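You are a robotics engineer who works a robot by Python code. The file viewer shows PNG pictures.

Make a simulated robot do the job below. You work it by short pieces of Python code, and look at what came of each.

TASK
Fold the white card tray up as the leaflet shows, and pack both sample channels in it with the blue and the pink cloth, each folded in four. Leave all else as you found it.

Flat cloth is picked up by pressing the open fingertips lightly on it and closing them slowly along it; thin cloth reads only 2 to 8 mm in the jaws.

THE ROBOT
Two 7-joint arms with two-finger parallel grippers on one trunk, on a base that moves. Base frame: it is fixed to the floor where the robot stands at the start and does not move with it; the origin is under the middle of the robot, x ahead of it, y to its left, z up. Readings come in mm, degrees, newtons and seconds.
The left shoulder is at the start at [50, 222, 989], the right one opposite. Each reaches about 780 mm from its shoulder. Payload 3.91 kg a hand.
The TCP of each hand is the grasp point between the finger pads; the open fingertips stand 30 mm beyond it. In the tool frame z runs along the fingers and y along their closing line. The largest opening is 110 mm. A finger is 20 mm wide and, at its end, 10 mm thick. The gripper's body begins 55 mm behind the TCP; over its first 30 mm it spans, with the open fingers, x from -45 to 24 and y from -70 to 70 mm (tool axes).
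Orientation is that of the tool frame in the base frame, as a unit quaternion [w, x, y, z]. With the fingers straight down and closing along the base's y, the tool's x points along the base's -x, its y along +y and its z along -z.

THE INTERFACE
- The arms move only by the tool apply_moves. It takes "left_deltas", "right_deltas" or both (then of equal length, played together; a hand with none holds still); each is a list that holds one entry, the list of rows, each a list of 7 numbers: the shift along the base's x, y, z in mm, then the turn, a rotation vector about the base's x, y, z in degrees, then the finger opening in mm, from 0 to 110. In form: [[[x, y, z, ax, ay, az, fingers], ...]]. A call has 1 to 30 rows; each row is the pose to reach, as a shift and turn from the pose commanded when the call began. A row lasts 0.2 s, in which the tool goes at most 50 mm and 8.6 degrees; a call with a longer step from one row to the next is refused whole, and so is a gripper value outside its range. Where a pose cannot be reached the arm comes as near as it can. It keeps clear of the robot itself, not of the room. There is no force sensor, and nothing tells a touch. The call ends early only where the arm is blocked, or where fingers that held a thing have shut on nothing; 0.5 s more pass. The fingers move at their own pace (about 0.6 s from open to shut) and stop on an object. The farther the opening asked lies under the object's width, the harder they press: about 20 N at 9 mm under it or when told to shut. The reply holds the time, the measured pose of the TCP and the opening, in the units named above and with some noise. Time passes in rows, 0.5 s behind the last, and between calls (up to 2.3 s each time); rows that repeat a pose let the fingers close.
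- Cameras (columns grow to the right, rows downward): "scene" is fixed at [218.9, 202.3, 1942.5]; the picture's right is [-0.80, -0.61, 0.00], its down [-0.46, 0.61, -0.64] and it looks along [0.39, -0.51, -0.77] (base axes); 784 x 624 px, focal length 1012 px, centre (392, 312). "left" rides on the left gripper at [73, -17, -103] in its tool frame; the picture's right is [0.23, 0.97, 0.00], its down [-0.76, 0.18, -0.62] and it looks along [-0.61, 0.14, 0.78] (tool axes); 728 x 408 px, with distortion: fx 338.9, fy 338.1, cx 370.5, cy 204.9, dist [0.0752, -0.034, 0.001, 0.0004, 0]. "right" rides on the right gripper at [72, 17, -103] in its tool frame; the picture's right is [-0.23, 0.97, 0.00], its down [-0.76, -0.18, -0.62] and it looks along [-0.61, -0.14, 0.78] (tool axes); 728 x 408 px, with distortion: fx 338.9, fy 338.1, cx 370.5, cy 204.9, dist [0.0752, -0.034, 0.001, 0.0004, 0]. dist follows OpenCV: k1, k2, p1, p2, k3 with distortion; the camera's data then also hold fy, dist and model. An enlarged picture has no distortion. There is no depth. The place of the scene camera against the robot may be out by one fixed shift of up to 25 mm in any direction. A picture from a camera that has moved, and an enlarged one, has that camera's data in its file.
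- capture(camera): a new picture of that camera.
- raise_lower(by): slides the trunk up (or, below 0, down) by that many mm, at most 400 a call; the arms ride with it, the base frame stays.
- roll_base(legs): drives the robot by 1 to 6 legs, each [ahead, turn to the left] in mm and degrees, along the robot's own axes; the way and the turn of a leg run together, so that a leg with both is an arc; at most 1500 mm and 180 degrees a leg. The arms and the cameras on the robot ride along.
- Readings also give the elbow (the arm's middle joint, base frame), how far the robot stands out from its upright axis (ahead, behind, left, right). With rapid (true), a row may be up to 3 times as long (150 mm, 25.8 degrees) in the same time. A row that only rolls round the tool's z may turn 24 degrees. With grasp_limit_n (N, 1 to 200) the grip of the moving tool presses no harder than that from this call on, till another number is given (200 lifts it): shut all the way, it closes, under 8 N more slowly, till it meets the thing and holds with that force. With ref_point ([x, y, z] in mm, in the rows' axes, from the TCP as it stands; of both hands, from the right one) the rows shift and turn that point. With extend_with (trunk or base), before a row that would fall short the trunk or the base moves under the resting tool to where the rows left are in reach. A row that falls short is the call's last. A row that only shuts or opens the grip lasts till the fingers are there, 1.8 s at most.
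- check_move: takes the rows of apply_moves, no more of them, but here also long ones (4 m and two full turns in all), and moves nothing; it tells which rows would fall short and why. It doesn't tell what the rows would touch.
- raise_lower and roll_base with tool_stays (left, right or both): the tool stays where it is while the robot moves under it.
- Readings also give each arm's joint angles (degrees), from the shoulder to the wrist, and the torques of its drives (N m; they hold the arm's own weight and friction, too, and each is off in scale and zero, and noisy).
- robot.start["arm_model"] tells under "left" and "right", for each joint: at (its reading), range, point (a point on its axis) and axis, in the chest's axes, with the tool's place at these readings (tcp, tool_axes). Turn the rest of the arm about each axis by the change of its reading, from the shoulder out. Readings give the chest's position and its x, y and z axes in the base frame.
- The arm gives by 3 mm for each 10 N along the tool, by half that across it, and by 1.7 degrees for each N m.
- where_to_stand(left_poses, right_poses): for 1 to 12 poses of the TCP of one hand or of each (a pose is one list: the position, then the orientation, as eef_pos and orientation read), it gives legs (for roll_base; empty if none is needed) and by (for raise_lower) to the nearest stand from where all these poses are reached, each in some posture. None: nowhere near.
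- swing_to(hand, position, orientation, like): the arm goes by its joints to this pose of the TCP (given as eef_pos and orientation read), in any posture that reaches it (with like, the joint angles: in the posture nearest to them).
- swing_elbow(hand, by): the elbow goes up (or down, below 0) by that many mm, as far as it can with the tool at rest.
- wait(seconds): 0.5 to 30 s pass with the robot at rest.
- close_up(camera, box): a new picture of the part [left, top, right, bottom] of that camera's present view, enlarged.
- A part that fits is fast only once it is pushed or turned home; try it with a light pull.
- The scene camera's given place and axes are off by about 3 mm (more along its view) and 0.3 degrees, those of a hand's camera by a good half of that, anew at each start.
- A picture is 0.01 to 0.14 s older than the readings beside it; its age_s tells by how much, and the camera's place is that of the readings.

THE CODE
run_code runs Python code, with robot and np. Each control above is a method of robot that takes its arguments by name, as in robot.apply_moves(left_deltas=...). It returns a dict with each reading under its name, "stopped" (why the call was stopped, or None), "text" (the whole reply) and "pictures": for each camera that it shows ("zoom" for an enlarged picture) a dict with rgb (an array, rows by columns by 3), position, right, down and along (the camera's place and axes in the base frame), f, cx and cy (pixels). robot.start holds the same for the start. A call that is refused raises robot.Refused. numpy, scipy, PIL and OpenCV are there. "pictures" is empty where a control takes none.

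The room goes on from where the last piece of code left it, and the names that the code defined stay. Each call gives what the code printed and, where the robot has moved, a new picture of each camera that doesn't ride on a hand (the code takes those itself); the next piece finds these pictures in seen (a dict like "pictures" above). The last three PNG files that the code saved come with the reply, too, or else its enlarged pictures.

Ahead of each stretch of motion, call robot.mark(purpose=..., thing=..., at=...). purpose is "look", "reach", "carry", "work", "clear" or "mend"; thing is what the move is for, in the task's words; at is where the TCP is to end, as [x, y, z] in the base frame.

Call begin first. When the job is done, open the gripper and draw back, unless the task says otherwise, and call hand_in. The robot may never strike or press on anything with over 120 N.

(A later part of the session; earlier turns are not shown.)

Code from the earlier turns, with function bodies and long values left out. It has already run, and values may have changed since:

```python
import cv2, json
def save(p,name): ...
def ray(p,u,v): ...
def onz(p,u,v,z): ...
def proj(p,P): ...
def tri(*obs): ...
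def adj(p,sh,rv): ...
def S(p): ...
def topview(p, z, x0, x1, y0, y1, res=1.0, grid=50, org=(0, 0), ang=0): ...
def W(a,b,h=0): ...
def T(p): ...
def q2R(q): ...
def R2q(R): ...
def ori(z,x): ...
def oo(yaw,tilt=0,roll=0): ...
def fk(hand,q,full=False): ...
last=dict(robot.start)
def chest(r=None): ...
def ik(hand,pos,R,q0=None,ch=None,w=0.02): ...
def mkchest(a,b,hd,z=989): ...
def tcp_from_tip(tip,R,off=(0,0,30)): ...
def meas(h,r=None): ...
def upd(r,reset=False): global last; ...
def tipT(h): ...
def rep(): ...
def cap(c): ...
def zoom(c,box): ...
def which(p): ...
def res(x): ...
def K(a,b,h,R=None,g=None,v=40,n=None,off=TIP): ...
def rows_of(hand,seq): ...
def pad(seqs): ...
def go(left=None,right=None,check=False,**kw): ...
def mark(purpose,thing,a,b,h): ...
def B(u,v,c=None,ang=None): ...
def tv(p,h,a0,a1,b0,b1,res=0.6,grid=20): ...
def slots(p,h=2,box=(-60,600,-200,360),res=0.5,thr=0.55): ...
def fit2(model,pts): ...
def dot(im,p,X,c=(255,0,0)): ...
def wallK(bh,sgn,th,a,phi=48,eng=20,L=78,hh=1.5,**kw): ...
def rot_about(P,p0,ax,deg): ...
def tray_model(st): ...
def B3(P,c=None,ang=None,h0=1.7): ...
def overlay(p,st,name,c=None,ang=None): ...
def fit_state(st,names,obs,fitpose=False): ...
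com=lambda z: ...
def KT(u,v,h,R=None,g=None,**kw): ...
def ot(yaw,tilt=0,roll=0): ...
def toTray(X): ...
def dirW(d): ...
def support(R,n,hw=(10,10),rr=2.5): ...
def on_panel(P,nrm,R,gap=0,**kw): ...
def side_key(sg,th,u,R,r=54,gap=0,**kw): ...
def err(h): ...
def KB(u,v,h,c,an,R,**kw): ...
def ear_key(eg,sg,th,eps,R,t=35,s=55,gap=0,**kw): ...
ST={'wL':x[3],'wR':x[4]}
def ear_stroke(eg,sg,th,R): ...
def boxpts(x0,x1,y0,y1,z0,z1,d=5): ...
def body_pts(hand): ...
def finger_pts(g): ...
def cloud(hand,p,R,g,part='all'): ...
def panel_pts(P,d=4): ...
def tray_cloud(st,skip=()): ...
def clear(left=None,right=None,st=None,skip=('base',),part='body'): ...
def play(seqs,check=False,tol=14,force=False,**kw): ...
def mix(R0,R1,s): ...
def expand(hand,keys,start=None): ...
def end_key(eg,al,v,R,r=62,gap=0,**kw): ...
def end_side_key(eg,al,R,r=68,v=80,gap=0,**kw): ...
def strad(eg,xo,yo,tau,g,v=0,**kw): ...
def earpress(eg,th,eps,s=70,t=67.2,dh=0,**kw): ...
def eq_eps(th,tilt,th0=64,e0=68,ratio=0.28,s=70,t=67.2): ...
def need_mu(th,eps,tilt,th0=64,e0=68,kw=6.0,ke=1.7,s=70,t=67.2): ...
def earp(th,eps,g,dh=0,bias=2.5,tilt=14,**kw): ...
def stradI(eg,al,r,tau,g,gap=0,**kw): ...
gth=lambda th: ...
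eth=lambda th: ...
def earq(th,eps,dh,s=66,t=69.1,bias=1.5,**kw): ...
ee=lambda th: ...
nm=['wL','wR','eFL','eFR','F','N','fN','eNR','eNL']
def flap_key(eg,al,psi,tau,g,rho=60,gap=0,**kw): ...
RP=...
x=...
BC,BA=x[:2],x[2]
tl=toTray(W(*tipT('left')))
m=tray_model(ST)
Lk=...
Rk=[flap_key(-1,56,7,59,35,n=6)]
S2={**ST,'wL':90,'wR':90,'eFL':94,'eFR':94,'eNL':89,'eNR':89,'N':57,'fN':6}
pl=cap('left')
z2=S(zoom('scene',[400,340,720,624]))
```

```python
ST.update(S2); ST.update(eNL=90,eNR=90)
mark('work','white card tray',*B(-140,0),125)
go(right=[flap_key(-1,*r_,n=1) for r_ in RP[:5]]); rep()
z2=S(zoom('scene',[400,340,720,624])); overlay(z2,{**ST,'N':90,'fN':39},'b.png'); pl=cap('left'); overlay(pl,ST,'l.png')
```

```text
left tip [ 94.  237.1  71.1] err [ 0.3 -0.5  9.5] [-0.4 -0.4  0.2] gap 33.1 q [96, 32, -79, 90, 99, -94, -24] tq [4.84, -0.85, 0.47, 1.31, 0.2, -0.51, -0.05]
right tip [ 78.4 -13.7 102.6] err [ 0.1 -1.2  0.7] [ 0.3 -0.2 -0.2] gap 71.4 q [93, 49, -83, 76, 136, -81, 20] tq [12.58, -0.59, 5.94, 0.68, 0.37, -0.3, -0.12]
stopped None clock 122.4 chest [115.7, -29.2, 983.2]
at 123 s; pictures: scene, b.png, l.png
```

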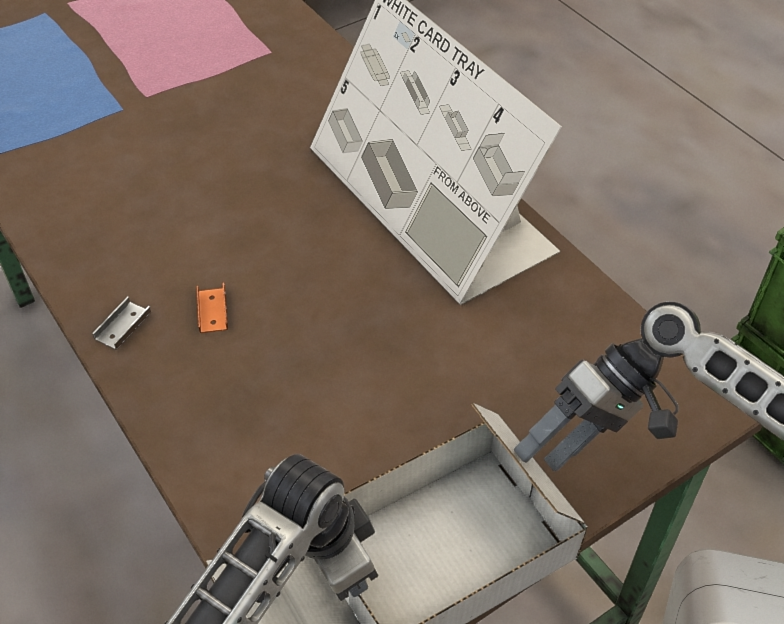

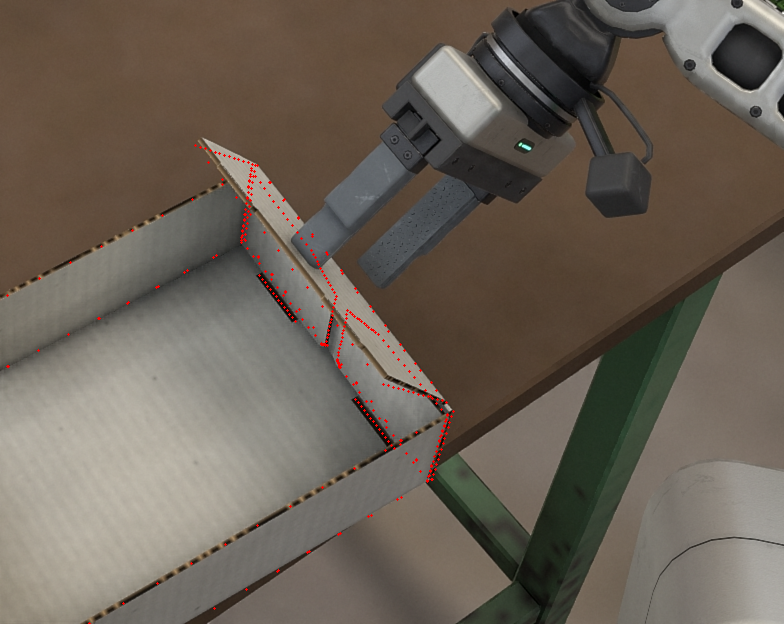

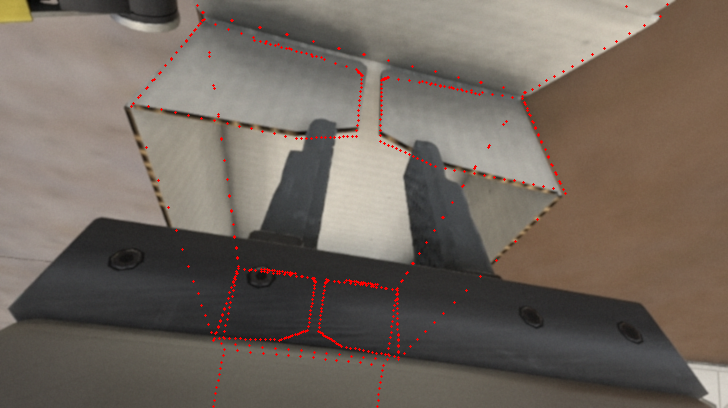

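```python
ref=pl['rgb'].astype('f4').mean(2)[0:60,600:700].copy()
def slip():
    im=cap('left')['rgb'].astype('f4').mean(2); r=cv2.matchTemplate(im[0:110,560:728],ref[5:50,20:80],cv2.TM_CCOEFF_NORMED); _,mx,_,loc=cv2.minMaxLoc(r); return loc[0]-60,loc[1]-5,round(mx,2)
print(slip())
go(right=[flap_key(-1,*r_,n=1) for r_ in RP[5:7]]); s1=slip(); print(s1,err('right'))
if abs(s1[1])<=4 and abs(s1[0])<=4:
    go(right=[flap_key(-1,*r_,n=1) for r_ in RP[7:10]]); print(slip())
rep()
z2=S(zoom('scene',[400,340,720,624])); overlay(z2,{**ST,'N':89,'fN':99},'b.png'); pr=cap('right'); save(pr,'r.png')
```

```text
(0, 0, 1.0)
(0, 0, 1.0) 1.2644945374467507
(-1, 1, 1.0)
left tip [ 94.  237.4  71.1] err [ 0.3 -0.2  9.5] [-0.4 -0.4  0.2] gap 33.1 q [95, 32, -79, 90, 99, -93, -24] tq [5.03, -0.79, 0.6, 1.37, 0.26, -0.4, -0.05]
right tip [79.4  3.3 70.4] err [ 0.  -0.6  0.7] [-0.1 -0.3 -0.1] gap 69.9 q [106, 36, -95, 82, 112, -87, 40] tq [13.31, 0.74, 5.63, -1.14, -0.26, 0.15, 0.06]
stopped None clock 124.5 chest [115.6, -28.9, 986.1]
at 124 s; pictures: scene, b.png, r.png
```

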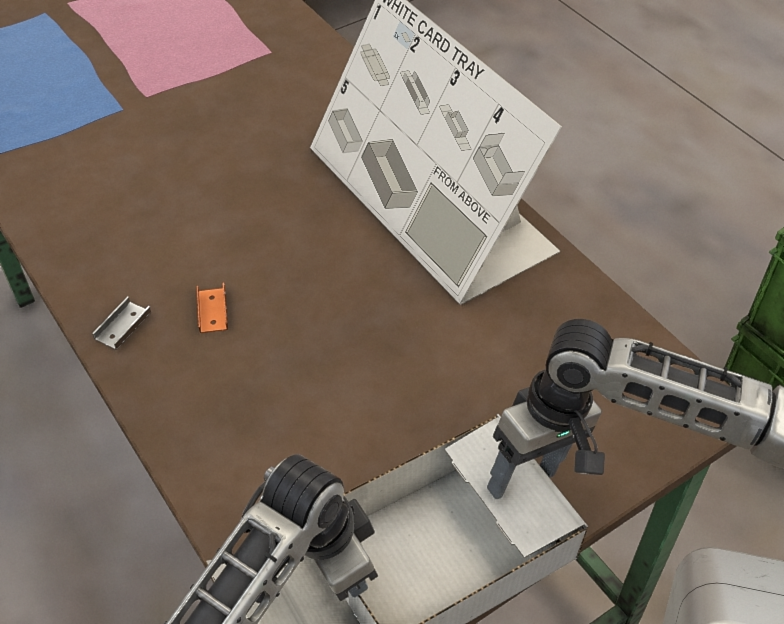

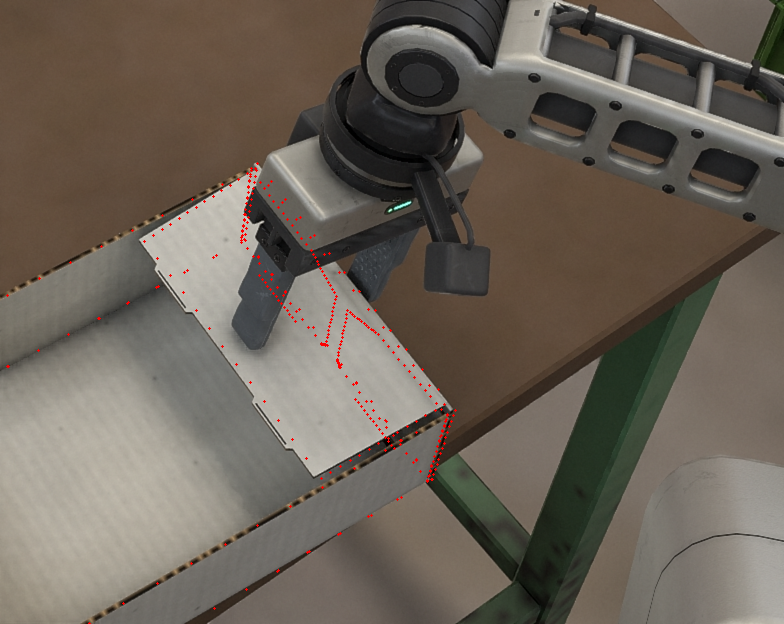

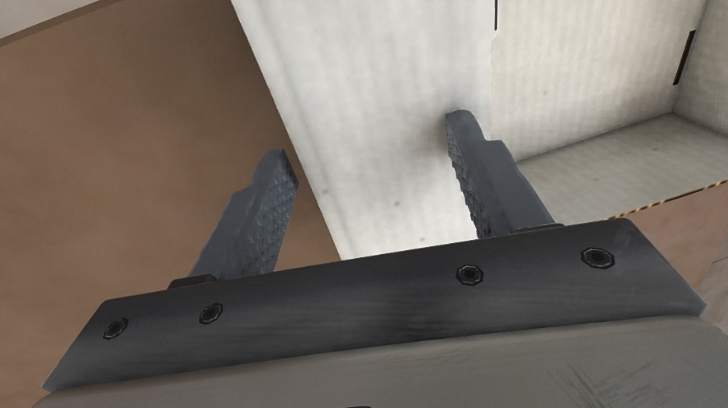

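```python
mark('work','white card tray',*B(-127,0),54)
go(right=[flap_key(-1,*r_,n=1) for r_ in RP[10:13]]); s1=slip(); print(s1,err('right'))
if abs(s1[1])<=4 and abs(s1[0])<=4 and err('right')<5:
    go(right=[flap_key(-1,*r_,n=1) for r_ in RP[13:]]); print(slip())
rep()
z2=S(zoom('scene',[440,380,640,580])); overlay(z2,{**ST,'N':88,'fN':165},'b.png'); pr=cap('right'); save(pr,'r.png')
```

```text
(-1, 1, 1.0) 2.091747260099318
(-1, 2, 1.0)
left tip [ 93.9 238.   71.2] err [0.2 0.4 9.6] [-0.5 -0.5  0.3] gap 33.1 q [95, 32, -79, 90, 99, -93, -24] tq [5.15, -0.97, 0.57, 1.23, 0.32, -0.56, -0.04]
right tip [ 78.7 -11.8  28.3] err [0.4 3.5 3.8] [ 0.4 -0.5  0. ] gap 27.0 q [106, 33, -102, 84, 104, -87, 43] tq [10.36, 3.3, 3.37, -2.32, -1.27, -0.72, -0.05]
stopped None clock 126.5 chest [115.6, -28.3, 986.4]
at 127 s; pictures: scene, b.png, r.png
```

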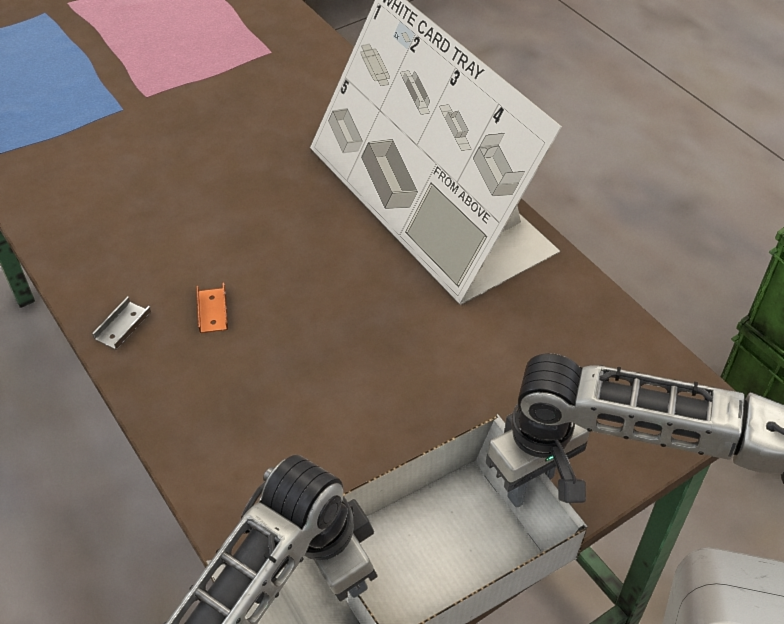

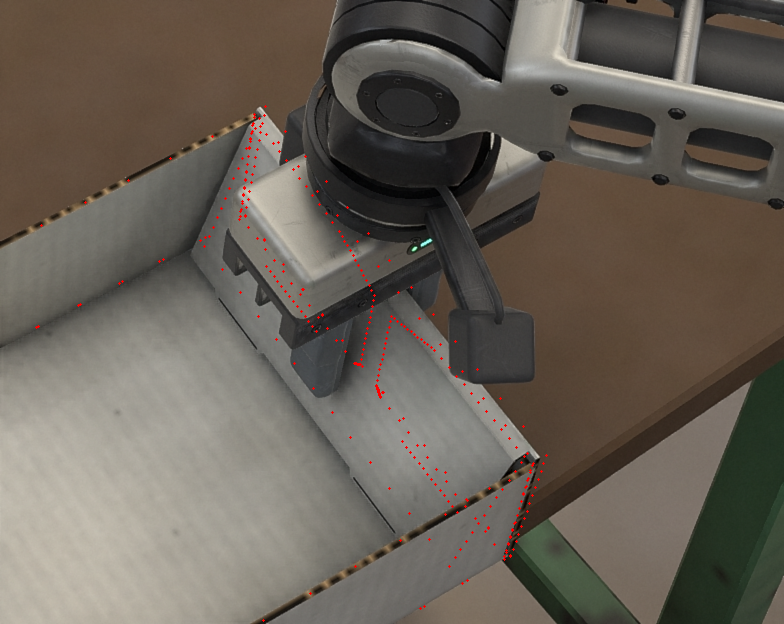

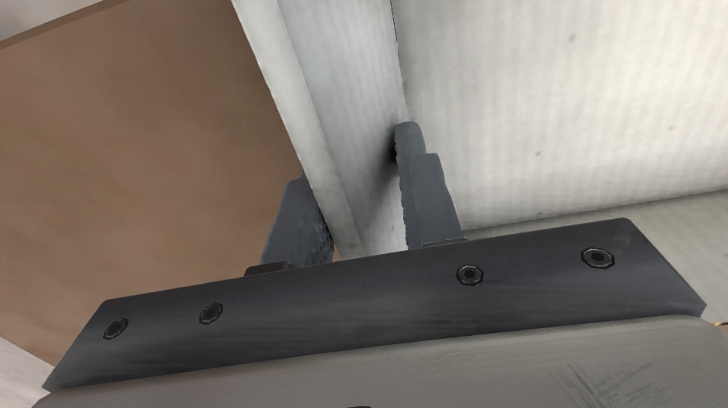

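```python
z3=S(zoom('scene',[520,490,610,580])); overlay(z3,{**ST,'N':88,'fN':160},'a.png'); 
z4=zoom('right',[220,0,500,160]); save(z4,'r.png')
print(toTray(onz(z2,353,479,803)),toTray(onz(z2,219,299,803)),toTray(onz(z2,192,252,804)), toTray(W(*tipT('right'))))
```

```text
[-100.87709581   33.00093704    3.        ] [-101.67751389  -62.1333523     3.        ] [-104.35666066  -86.11519714    4.        ] [-121.70615251   -0.44957357   28.30204061]
at 127 s; pictures: a.png, r.png
```

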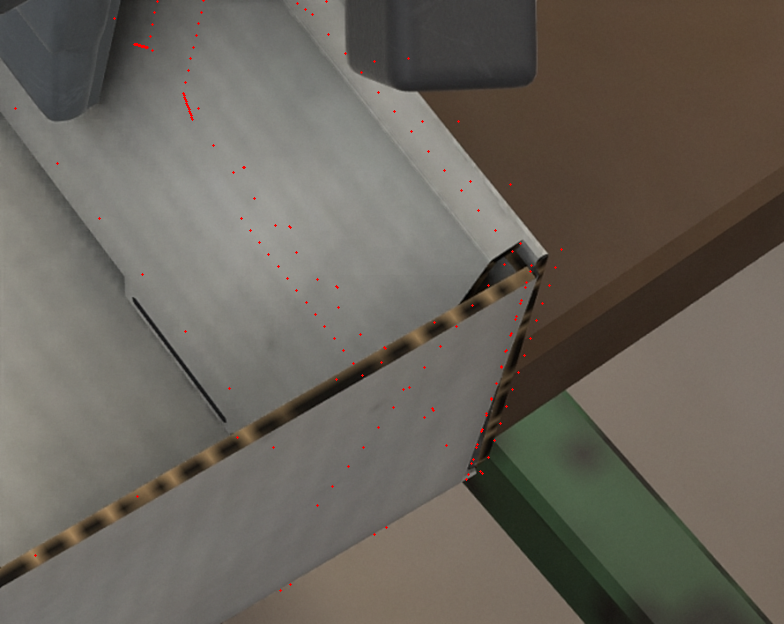

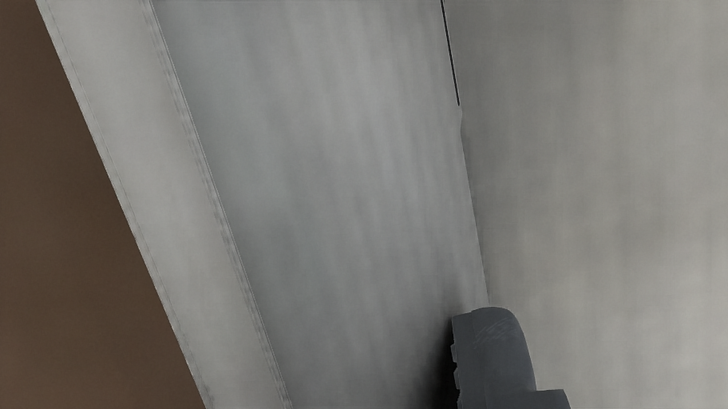

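```python
def pinch(eg,xc,h,g,v=0,**kw): return KT(eg*(134.5-xc),v,h,ot(0,0,90) if eg<0 else ot(180,0,-90),g,**kw)
go(right=[pinch(-1,9,29,21,n=1),pinch(-1,7.5,30,15,n=1)]); rep(); print(slip())
z3=S(zoom('scene',[500,470,610,580])); save(z3,'a.png')
g=last['right_finger_gap']; print(toTray(W(*tipT('right'))))
```

```text
left tip [ 94. 238.  71.] err [0.3 0.4 9.4] [-0.5 -0.5  0.3] gap 33.1 q [95, 32, -79, 90, 99, -93, -24] tq [5.35, -1.4, 0.6, 1.19, 0.14, -0.34, 0.0]
right tip [ 78.5 -13.3  29.5] err [ 0.4  3.3 -0.5] [ 0.9 -0.5  0. ] gap 23.6 q [106, 33, -102, 84, 104, -87, 43] tq [14.84, 3.37, 5.25, -2.61, -1.27, -1.18, -0.17]
stopped None clock 127.1 chest [115.9, -28.6, 986.2]
(-3, 3, 1.0)
[-123.17890074   -0.43850987   29.50444115]
at 127 s; pictures: scene, a.png
```

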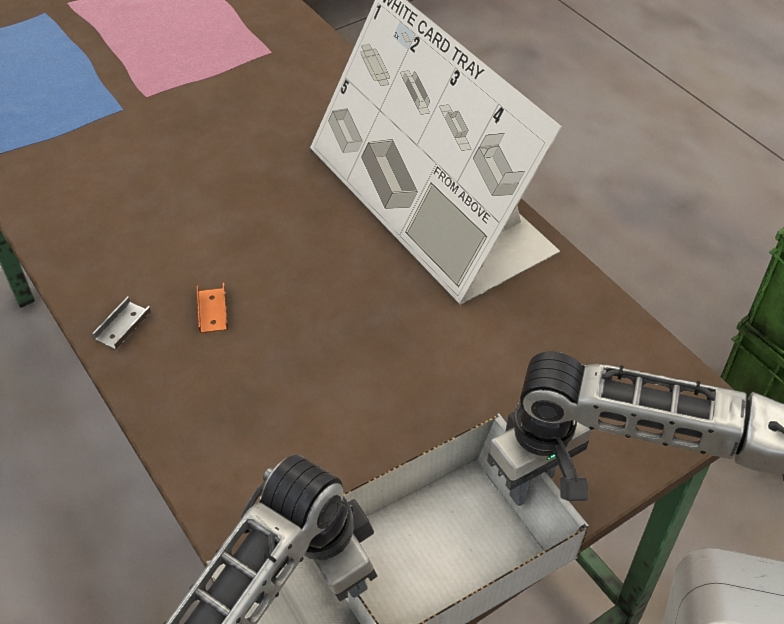

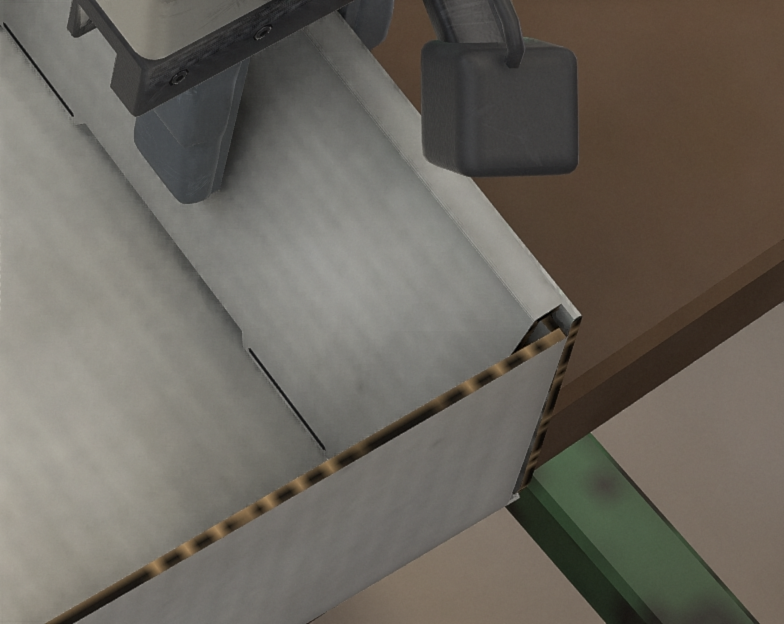

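```python
tr=toTray(W(*tipT('right'))); xI=134.5+tr[0]+last['right_finger_gap']/2; print('I at',xI)
def pullI(eg,xi,h,g=50,**kw): return pinch(eg,xi-g/2,h,g,**kw)
tl=toTray(W(*tipT('left')))
Rk=[pinch(-1,11,29.5,25,n=1),pullI(-1,26,29,32,n=1),pullI(-1,29,22,41,n=2),pullI(-1,32,12,50,n=2)]
Lk=[1,KT(tl[0],0,74,n=2),KT(tl[0]-8,0,92,ot(180,14),45,n=1),KT(60,0,75,g=75,n=2),KT(5,0,35,g=90,n=2),KT(2,0,9,n=2),KT(2,0,-8.5,n=3)]
clear(Lk,Rk,{**ST,'N':89,'fN':160},part='body')
mark('work','white card tray',*B(2,0),30)
go(left=Lk,right=Rk,tol=18); rep()
z3=S(zoom('scene',[440,380,640,580])); overlay(z3,{**ST,'N':88,'fN':160},'a.png'); pr=cap('right'); save(pr,'r.png')
```

```text
I at 23.121099264712317
hand-hand [142, 144, 146, 152, 123, 95, 61, 29, 27, 25, 25, 25, 26]
left body height 68 body-tray [58, 64, 70, 82, 84, 76, 57, 39, 29, 21, 20, 15, 9]
right body height 97 body-tray [34, 33, 30, 27, 22, 17, 17, 17, 17, 17, 17, 17, 17]
left tip [ 85.1 111.5   5.1] err [-0.7  0.  13.6] [-0.4  0.1  0.2] gap 89.7 q [89, 13, -83, 78, 92, -83, -19] tq [2.66, -0.39, -1.55, -0.34, -0.67, 0.06, -0.13]
right tip [ 77.8 -17.3  12. ] err [-0.1  0.2  0. ] [ 0.1 -0.2  0. ] gap 50.5 q [104, 33, -103, 84, 102, -86, 43] tq [13.81, 0.3, 6.67, -0.96, 0.2, -0.19, -0.02]
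stopped None clock 130.0 chest [115.4, -28.4, 986.4]
at 130 s; pictures: scene, a.png, r.png
```

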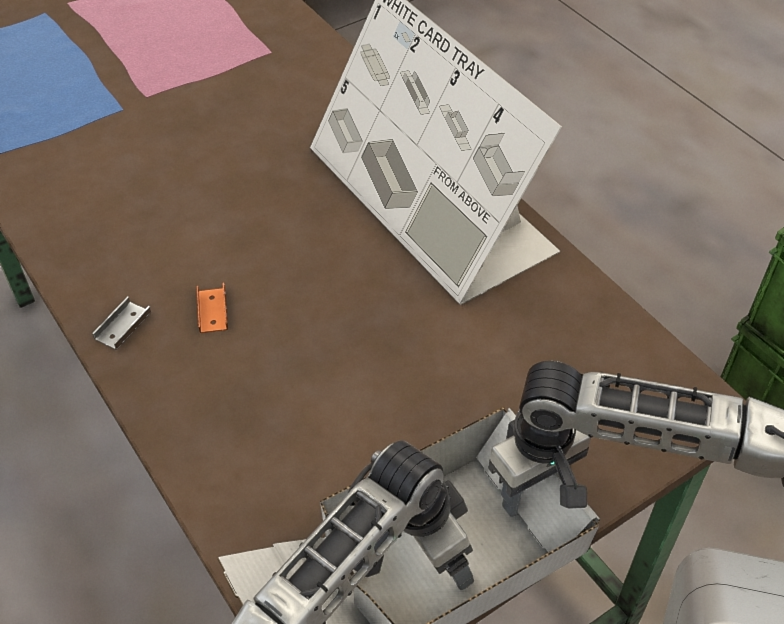

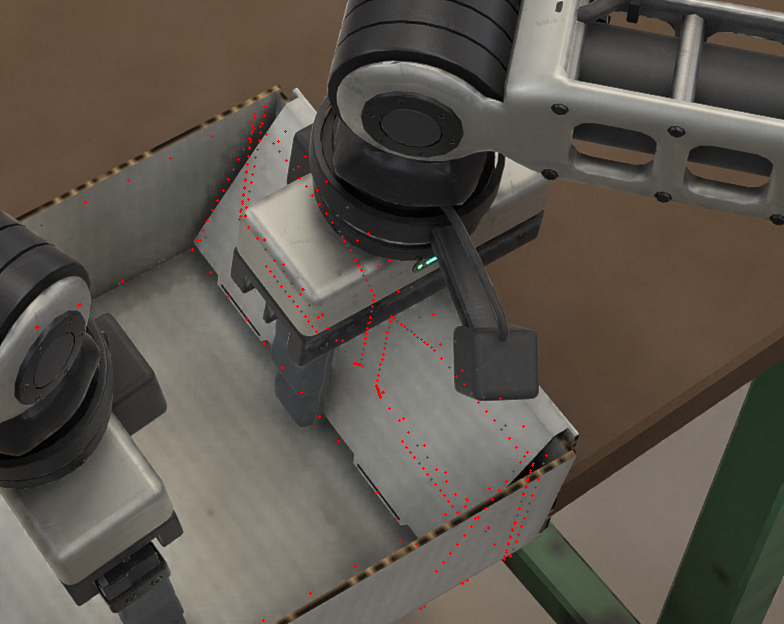

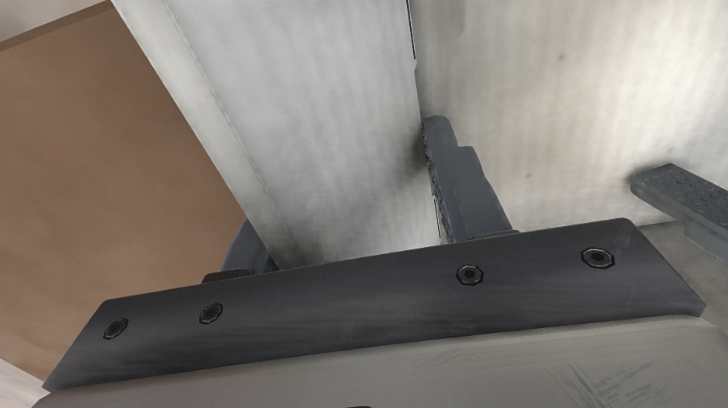

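```python
P=S(seen['scene']); S2={**ST,'N':88,'fN':150,'wL':87,'wR':87}
BCs,BAs=BC.copy(),BA
x=fit_state(S2,['wL','wR','N','fN','F'],[(z3,'wR',2,279,88),(z3,'wL',2,575,449),(z3,'N',2,298,91),(z3,'N',1,577,437),(z3,'fN',2,195,241),(z3,'base',3,551,526),(P,'fF',2,220,558),(P,'wR',1,321,501),(P,'F',2,273,543)],True)
BC,BA=x[:2],x[2]; S2.update(zip(['wL','wR','N','fN','F'],x[3:])); ST=S2
overlay(z3,S2,'a.png'); overlay(pr,S2,'r.png')
tr=toTray(W(*tipT('right'))); print(tr, 'I at',134.5+tr[0]+25, toTray(W(*tipT('left')))); print(tray_model(S2)['fN'].round(1))
```

```text
pose [84.2 91.7 86.6] {'wL': np.float64(87.4), 'wR': np.float64(85.6), 'N': np.float64(90.3), 'fN': np.float64(145.7), 'F': np.float64(36.1)} res [ 2. -3.  2. -2. -3. -1.  1. -1. -0. -2. -4.  7.  1.  0.  1.  2.  2.  2.]
[-1.09227863e+02 -6.73538677e-03  1.20003001e+01] I at 50.27213687434477 [19.80754185  0.33818057  5.14345059]
[[-128.3   87.    80.7]
 [ -85.3   84.    16.9]
 [ -85.3  -84.    16.9]
 [-128.3  -87.    80.7]]
at 130 s; pictures: a.png, r.png
```

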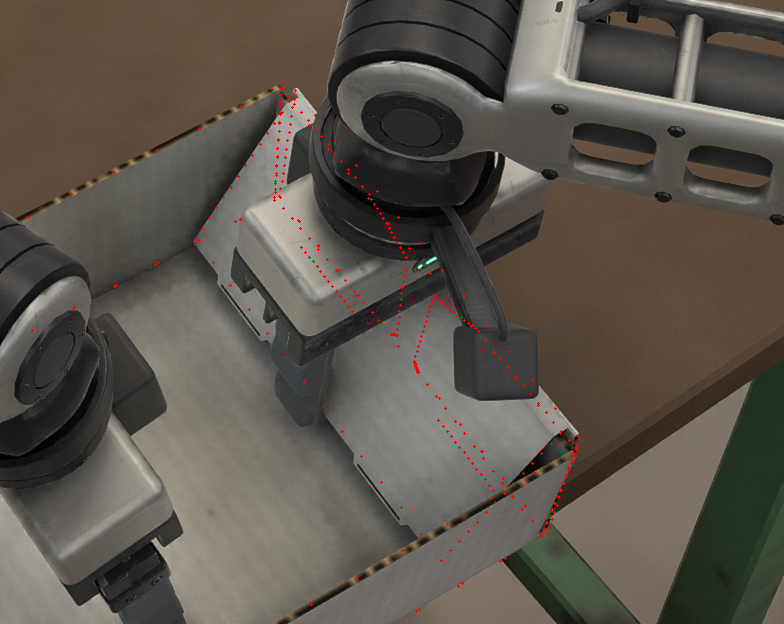

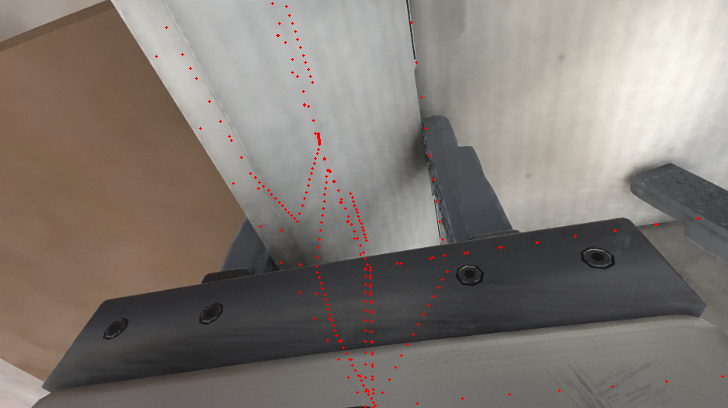

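```python
mark('work','white card tray',*B(-150,0),42)
go(right=[pullI(-1,43,9,n=1),pullI(-1,36,7,n=1),pullI(-1,29,7,n=1),pullI(-1,23,9,n=1)],tol=18); rep()
z3=S(zoom('scene',[480,420,640,580])); save(z3,'a.png')
tr=toTray(W(*tipT('right'))); print('I at',134.5+tr[0]+last['right_finger_gap']/2)
if err('right')<8:
    go(right=[pullI(-1,17,11,n=1),pullI(-1,11,13,n=1)],tol=18); rep()
    tr=toTray(W(*tipT('right'))); print('I at',134.5+tr[0]+last['right_finger_gap']/2)
z4=S(zoom('scene',[480,420,640,580])); save(z4,'b.png'); pr=cap('right'); save(pr,'r.png')
```

```text
left tip [ 85.2 110.7   5.3] err [-0.6 -0.7 13.7] [-0.6  0.1  0.2] gap 89.7 q [89, 13, -83, 78, 92, -83, -19] tq [2.95, 0.02, -1.89, -0.2, -0.6, -0.55, -0.16]
right tip [ 75.9 -40.    9.5] err [-0.4  4.3  0.5] [ 0.5 -0.2 -0. ] gap 51.7 q [104, 36, -104, 85, 102, -85, 40] tq [14.37, 4.1, 5.34, -3.71, -1.71, -0.95, -0.04]
stopped None clock 131.2 chest [115.5, -28.1, 986.9]
I at 28.404908400707377
left tip [ 84.9 108.5   5.3] err [-0.8 -2.5 13.6] [-1.2  0.2  0.2] gap 90.1 q [89, 13, -82, 78, 92, -82, -19] tq [3.49, 2.02, -2.16, -0.09, -0.85, -1.25, -0.16]
right tip [ 75.5 -51.2  14.3] err [0.  4.8 1.3] [0.9 0.  0.4] gap 52.8 q [105, 38, -104, 84, 103, -86, 38] tq [14.22, 4.8, 3.99, -3.92, -2.2, -1.65, -0.05]
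stopped None clock 132.1 chest [115.6, -28.1, 986.9]
I at 17.701688394178966
at 132 s; pictures: scene, a.png, b.png, r.png
```

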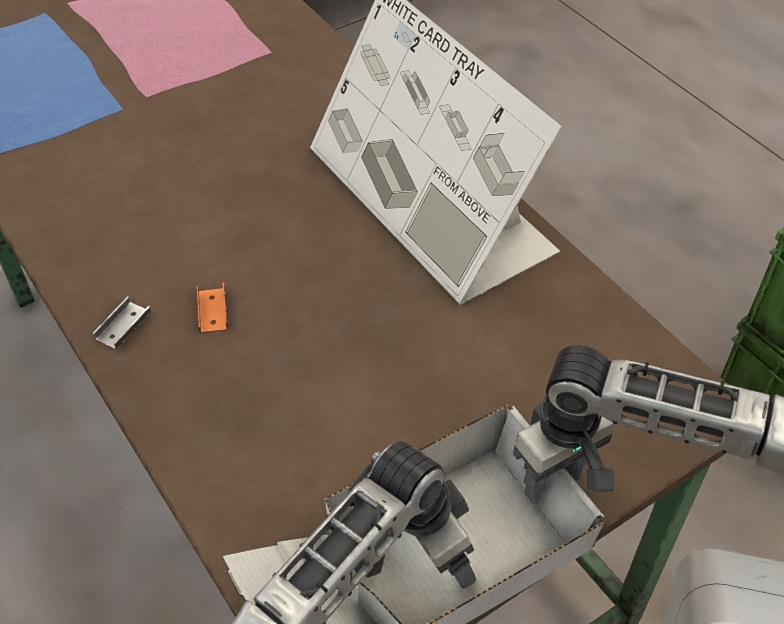

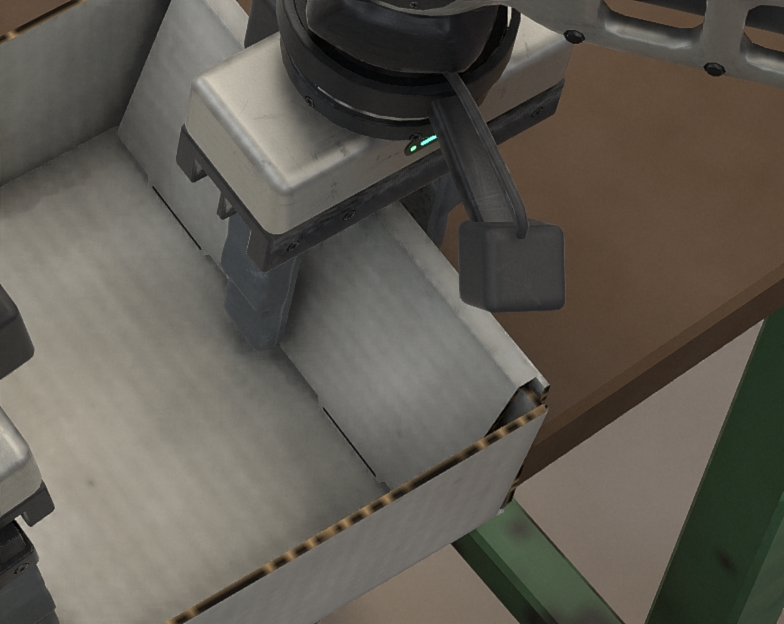

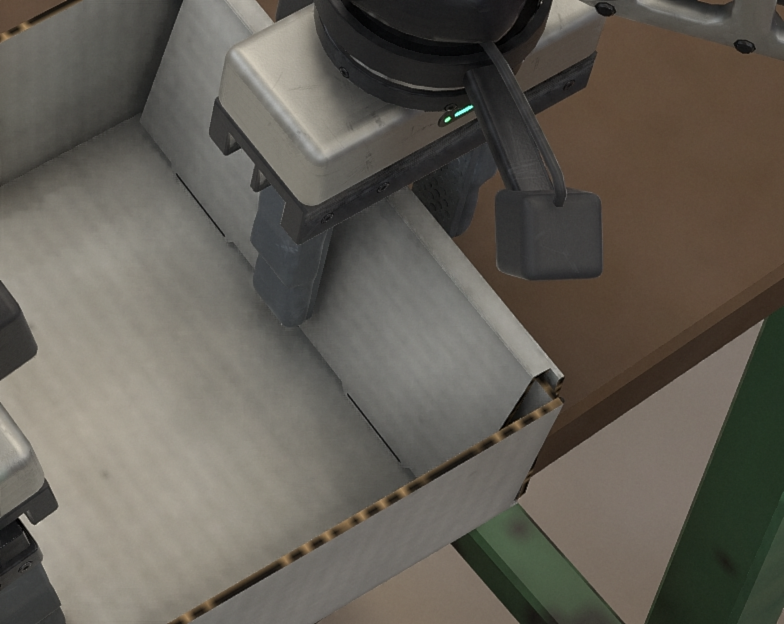

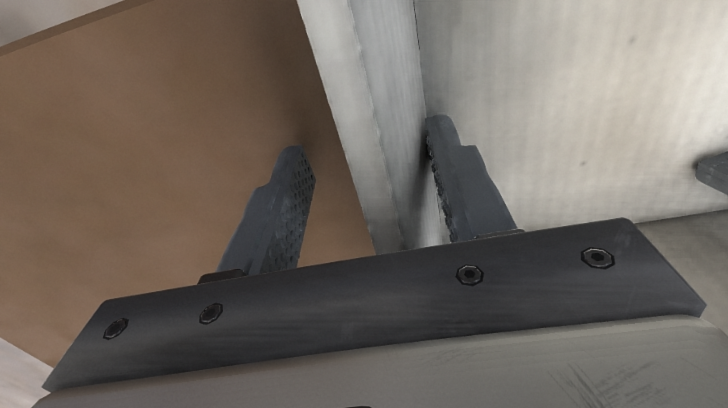

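```python
P=S(seen['scene']); S2={**ST,'N':88,'fN':163}
x=fit_state(S2,['wL','wR','N','fN','F'],[(P,'wR',2,508,406),(z4,'wL',2,563,403),(z4,'N',1,564,377),(z4,'fN',2,140,117),(z4,'base',3,522,501),(P,'fF',2,224,555),(P,'wR',1,325,498),(P,'F',2,277,541)],True)
BC,BA=x[:2],x[2]; S2.update(zip(['wL','wR','N','fN','F'],x[3:])); ST=S2
tr=toTray(W(*tipT('right'))); xI=134.5+tr[0]+last['right_finger_gap']/2; print(tr,'I at',xI)
def pinchI(eg,xi,yi,tau,g,ask=None,**kw):
    t=np.radians(tau); k=strad(eg,xi-g*np.cos(t),yi-g*np.sin(t),tau,g,**kw)
    if ask is not None: k['g']=ask
    return k
Rk=[pinchI(-1,xI-4,12.5,-7.5,50,n=1),pinchI(-1,xI-4,12.5,-15,46,n=1),pinchI(-1,xI-5,13,-15,41,ask=38,n=1),pinchI(-1,14,15,-15,34,ask=27,n=1),pinchI(-1,9,16.5,-15,30,ask=18,n=1),pinchI(-1,6,17,-15,27,ask=14,n=1),1]
go(right=Rk,check=True); clear(None,Rk,ST)
overlay(z4,ST,'b.png')
```

```text
pose [85.5 85.7 86.1] {'wL': np.float64(85.2), 'wR': np.float64(85.6), 'N': np.float64(88.9), 'fN': np.float64(165.6), 'F': np.float64(34.7)} res [ 1. -1.  1. -1.  0.  0.  0.  1. -3.  0. -1. -0.  1.  0.  1.  0.]
[-137.32583701    0.76951864   14.30389918] I at 23.574162991655605
7 rows; every row is in reach
hand-hand [48, 30, 29, 30, 33, 35, 35]
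right body height 83 body-tray [21, 25, 25, 26, 26, 26, 26]
at 132 s; pictures: scene, b.png
```

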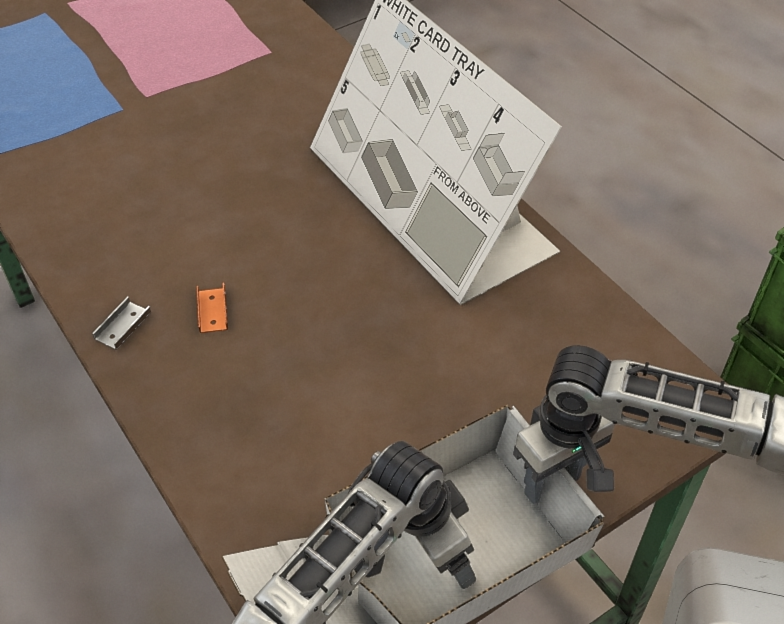

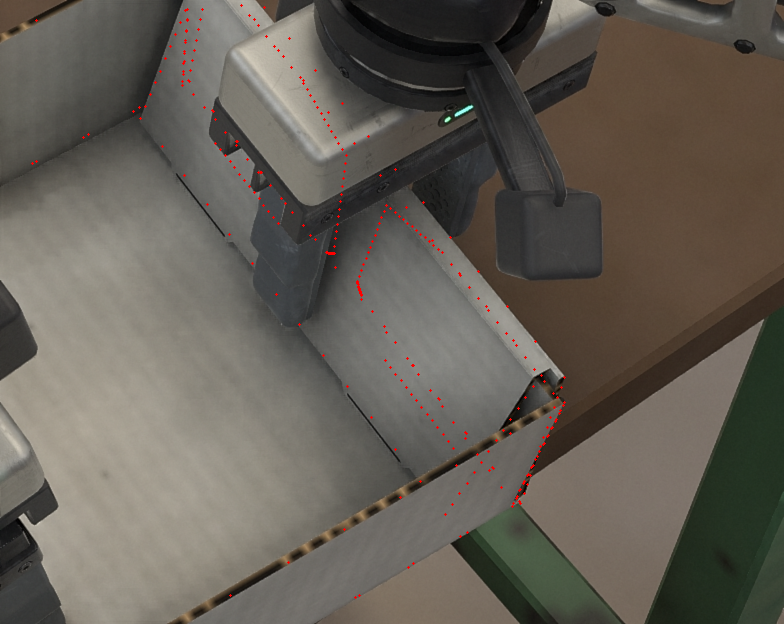

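```python
go(right=Rk,tol=18); rep()
tr=toTray(W(*tipT('right'))); g=last['right_finger_gap']; print('I at',134.5+tr[0]+g/2*0.966)
z4=S(zoom('scene',[480,420,640,580])); save(z4,'b.png'); pr=cap('right'); save(pr,'r.png'); pl=cap('left'); save(pl,'l.png')
```

```text
left tip [ 85.  108.2   5.3] err [-0.7 -2.8 13.6] [-1.2  0.2  0.2] gap 90.1 q [89, 13, -82, 78, 92, -82, -19] tq [3.2, 2.55, -2.58, 0.2, -0.87, -1.6, -0.18]
right tip [ 75.4 -51.6  22.2] err [-0.7  3.2  0.4] [ 1.4 -0.3  0.1] gap 21.7 q [108, 30, -107, 84, 96, -93, 45] tq [14.08, 3.51, 4.4, -3.41, -1.89, -1.55, 0.06]
stopped None clock 133.7 chest [115.5, -28.5, 986.9]
I at 7.299176743013563
at 134 s; pictures: scene, b.png, r.png, l.png
```

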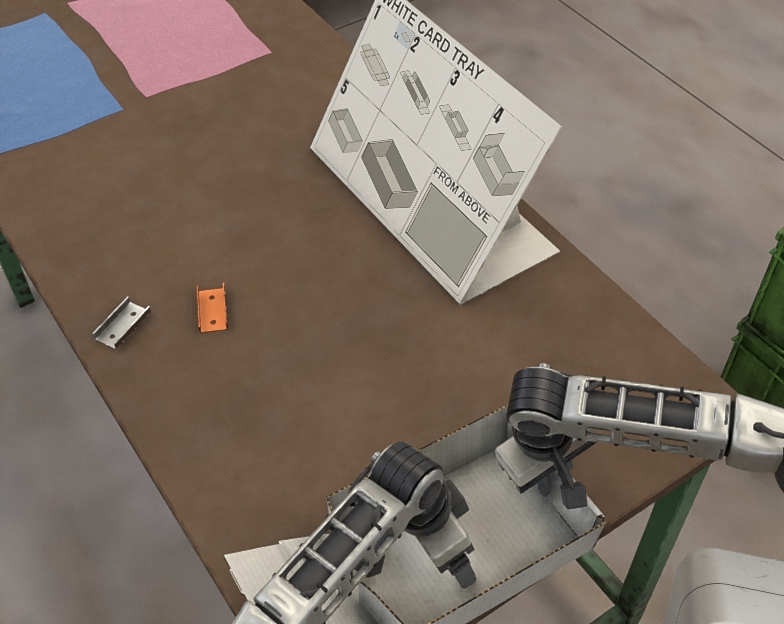

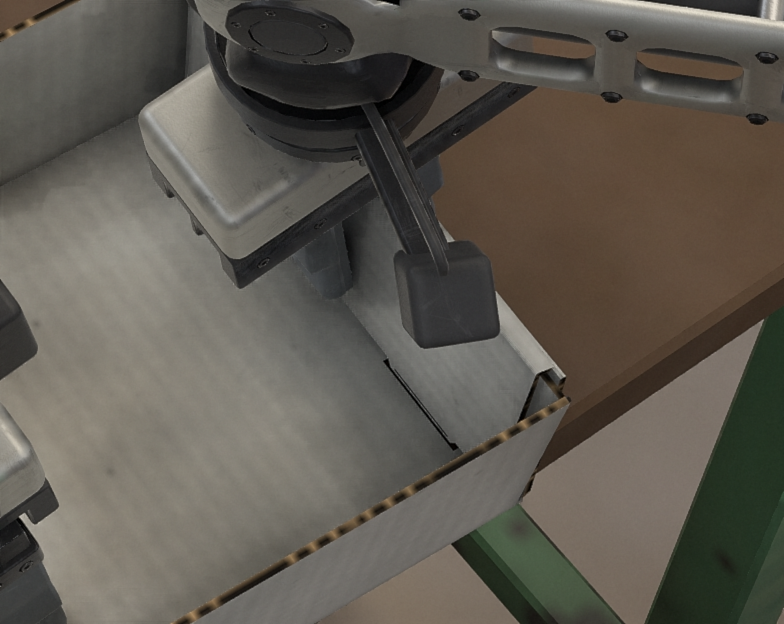

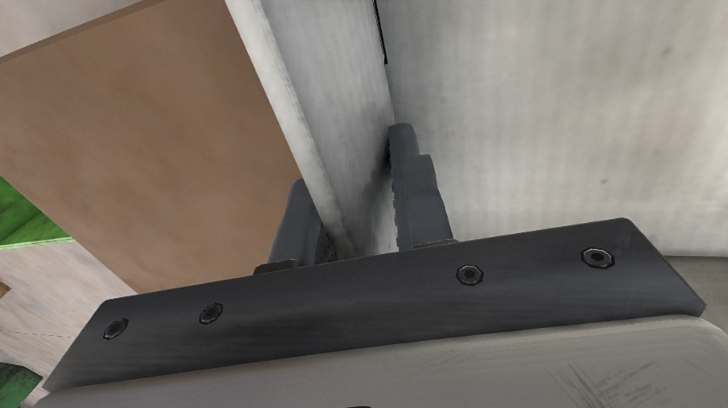

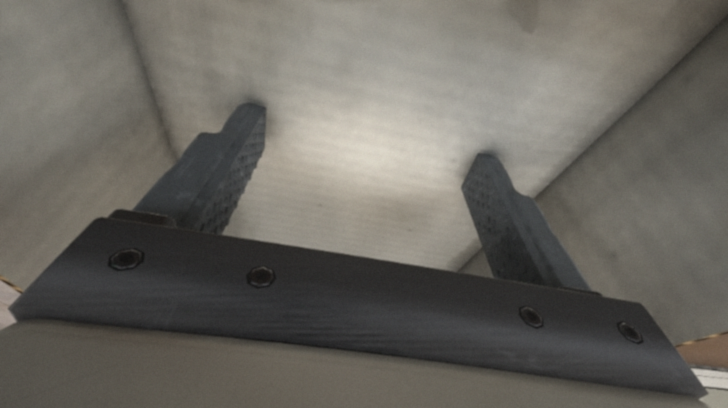

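```python
z5=S(zoom('scene',[555,500,615,550])); save(z5,'a.png')
z6=zoom('right',[330,0,450,100]); save(z6,'r.png')
print(last['text'][-300:])
```

```text
a turn about the tool's z of: [130.0, -210.0]
trunk travel left (down, up): [-229.0, 254.0]
robot x, y, heading: [115.9, -30.1, -27.8]
stands out: [550.0, 290.0, 330.0, 430.0]
chest position: [115.5, -28.5, 986.9]
chest axes: [[0.8827, -0.47, 0.0018], [0.47, 0.8827, -0.0002], [-0.0015, 0.001, 1.0]]
at 134 s; pictures: a.png, r.png
```

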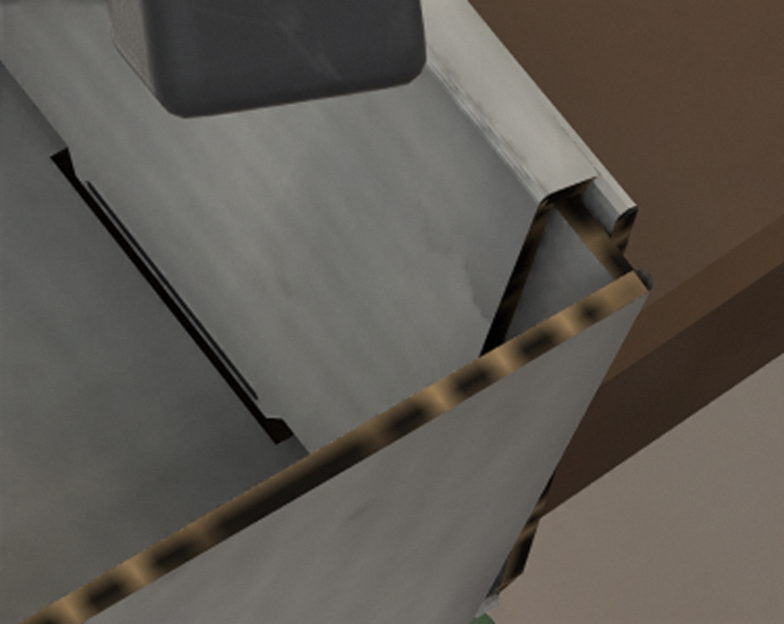

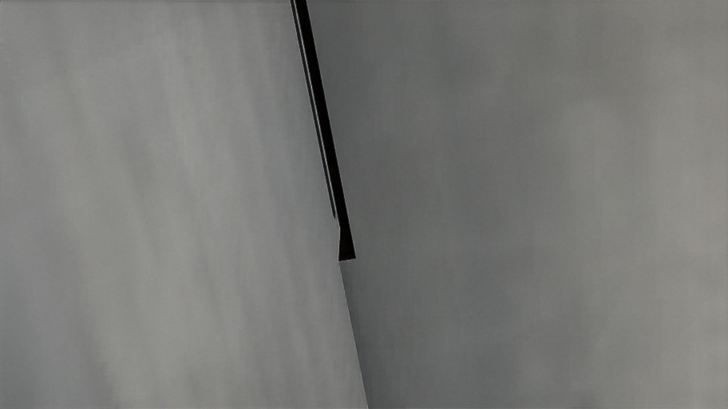

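```python
xi=134.5+tr[0]+g/2*0.966
Rk=[pinchI(-1,xi-2,16,-8,15,ask=4,n=2),pinchI(-1,xi-1,13,0,8,ask=0,n=2),pinchI(-1,xi-1,8,0,8,ask=0,n=2)]
mark('work','white card tray',*B(-132,0),40)
go(right=Rk,tol=18); rep()
z7=S(zoom('scene',[555,500,615,550])); save(z7,'a.png')
z6=zoom('right',[330,0,450,100]); save(z6,'r.png')
```

```text
left tip [ 85.1 108.1   5.3] err [-0.7 -2.8 13.6] [-1.5  0.1  0.2] gap 90.1 q [89, 13, -82, 78, 92, -82, -19] tq [3.41, 1.29, -2.52, 0.37, -0.48, -1.85, -0.19]
right tip [ 76.1 -45.3  19.7] err [-0.8  0.8 10.2] [ 0.1 -0.5  0.1] gap 9.1 q [105, 37, -103, 84, 102, -87, 40] tq [5.22, 0.34, 1.87, -1.38, -0.96, 0.77, 0.16]
stopped None clock 135.1 chest [114.6, -28.1, 987.0]
at 135 s; pictures: scene, a.png, r.png
```

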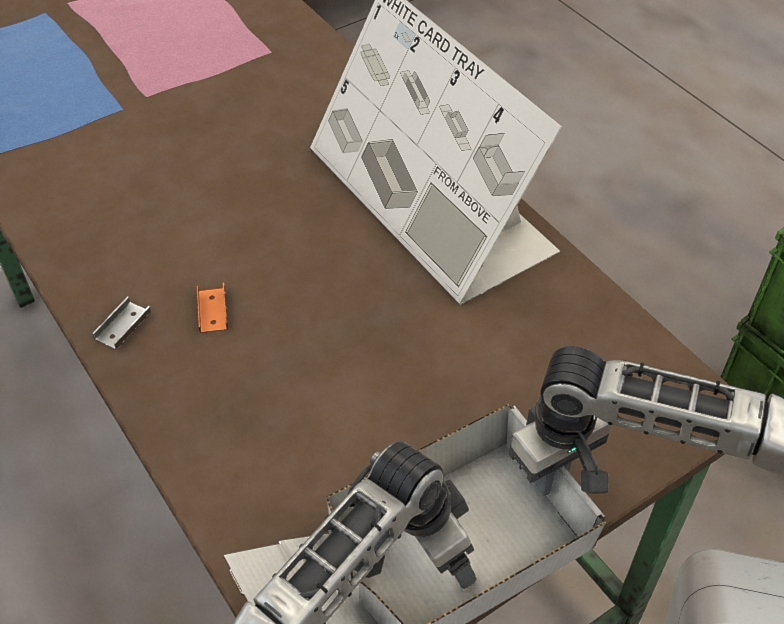

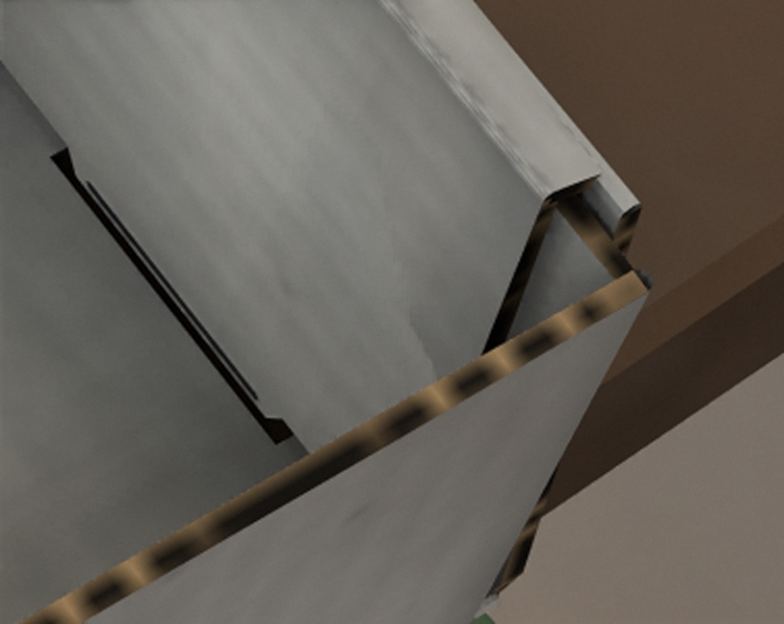

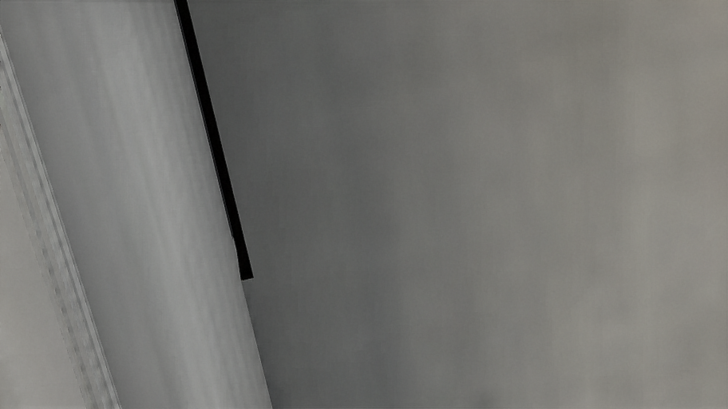

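```python
tr=toTray(W(*tipT('right'))); xc=134.5+tr[0]; print(xc)
mark('clear','white card tray',*B(-131,0),50)
go(right=[pinch(-1,xc,19.5,0,n=1),pinch(-1,xc,20,26,n=2)],tol=18); rep()
z7=S(zoom('scene',[555,500,615,550])); save(z7,'a.png')
pr=cap('right'); save(pr,'r.png')
```

```text
3.0697816057205785
left tip [ 85.  108.2   5.3] err [-0.7 -2.8 13.6] [-1.2  0.2  0.2] gap 90.1 q [89, 13, -82, 78, 92, -82, -19] tq [3.54, 1.7, -2.59, -0.06, -0.82, -1.53, -0.19]
right tip [ 76.7 -46.   20.4] err [-0.1 -0.6  0.4] [-0.1 -0.1  0.1] gap 25.8 q [105, 36, -103, 84, 102, -88, 40] tq [14.02, -0.43, 6.5, -1.44, -0.09, 0.05, 0.02]
stopped None clock 136.3 chest [115.3, -28.9, 986.8]
at 136 s; pictures: scene, a.png, r.png
```

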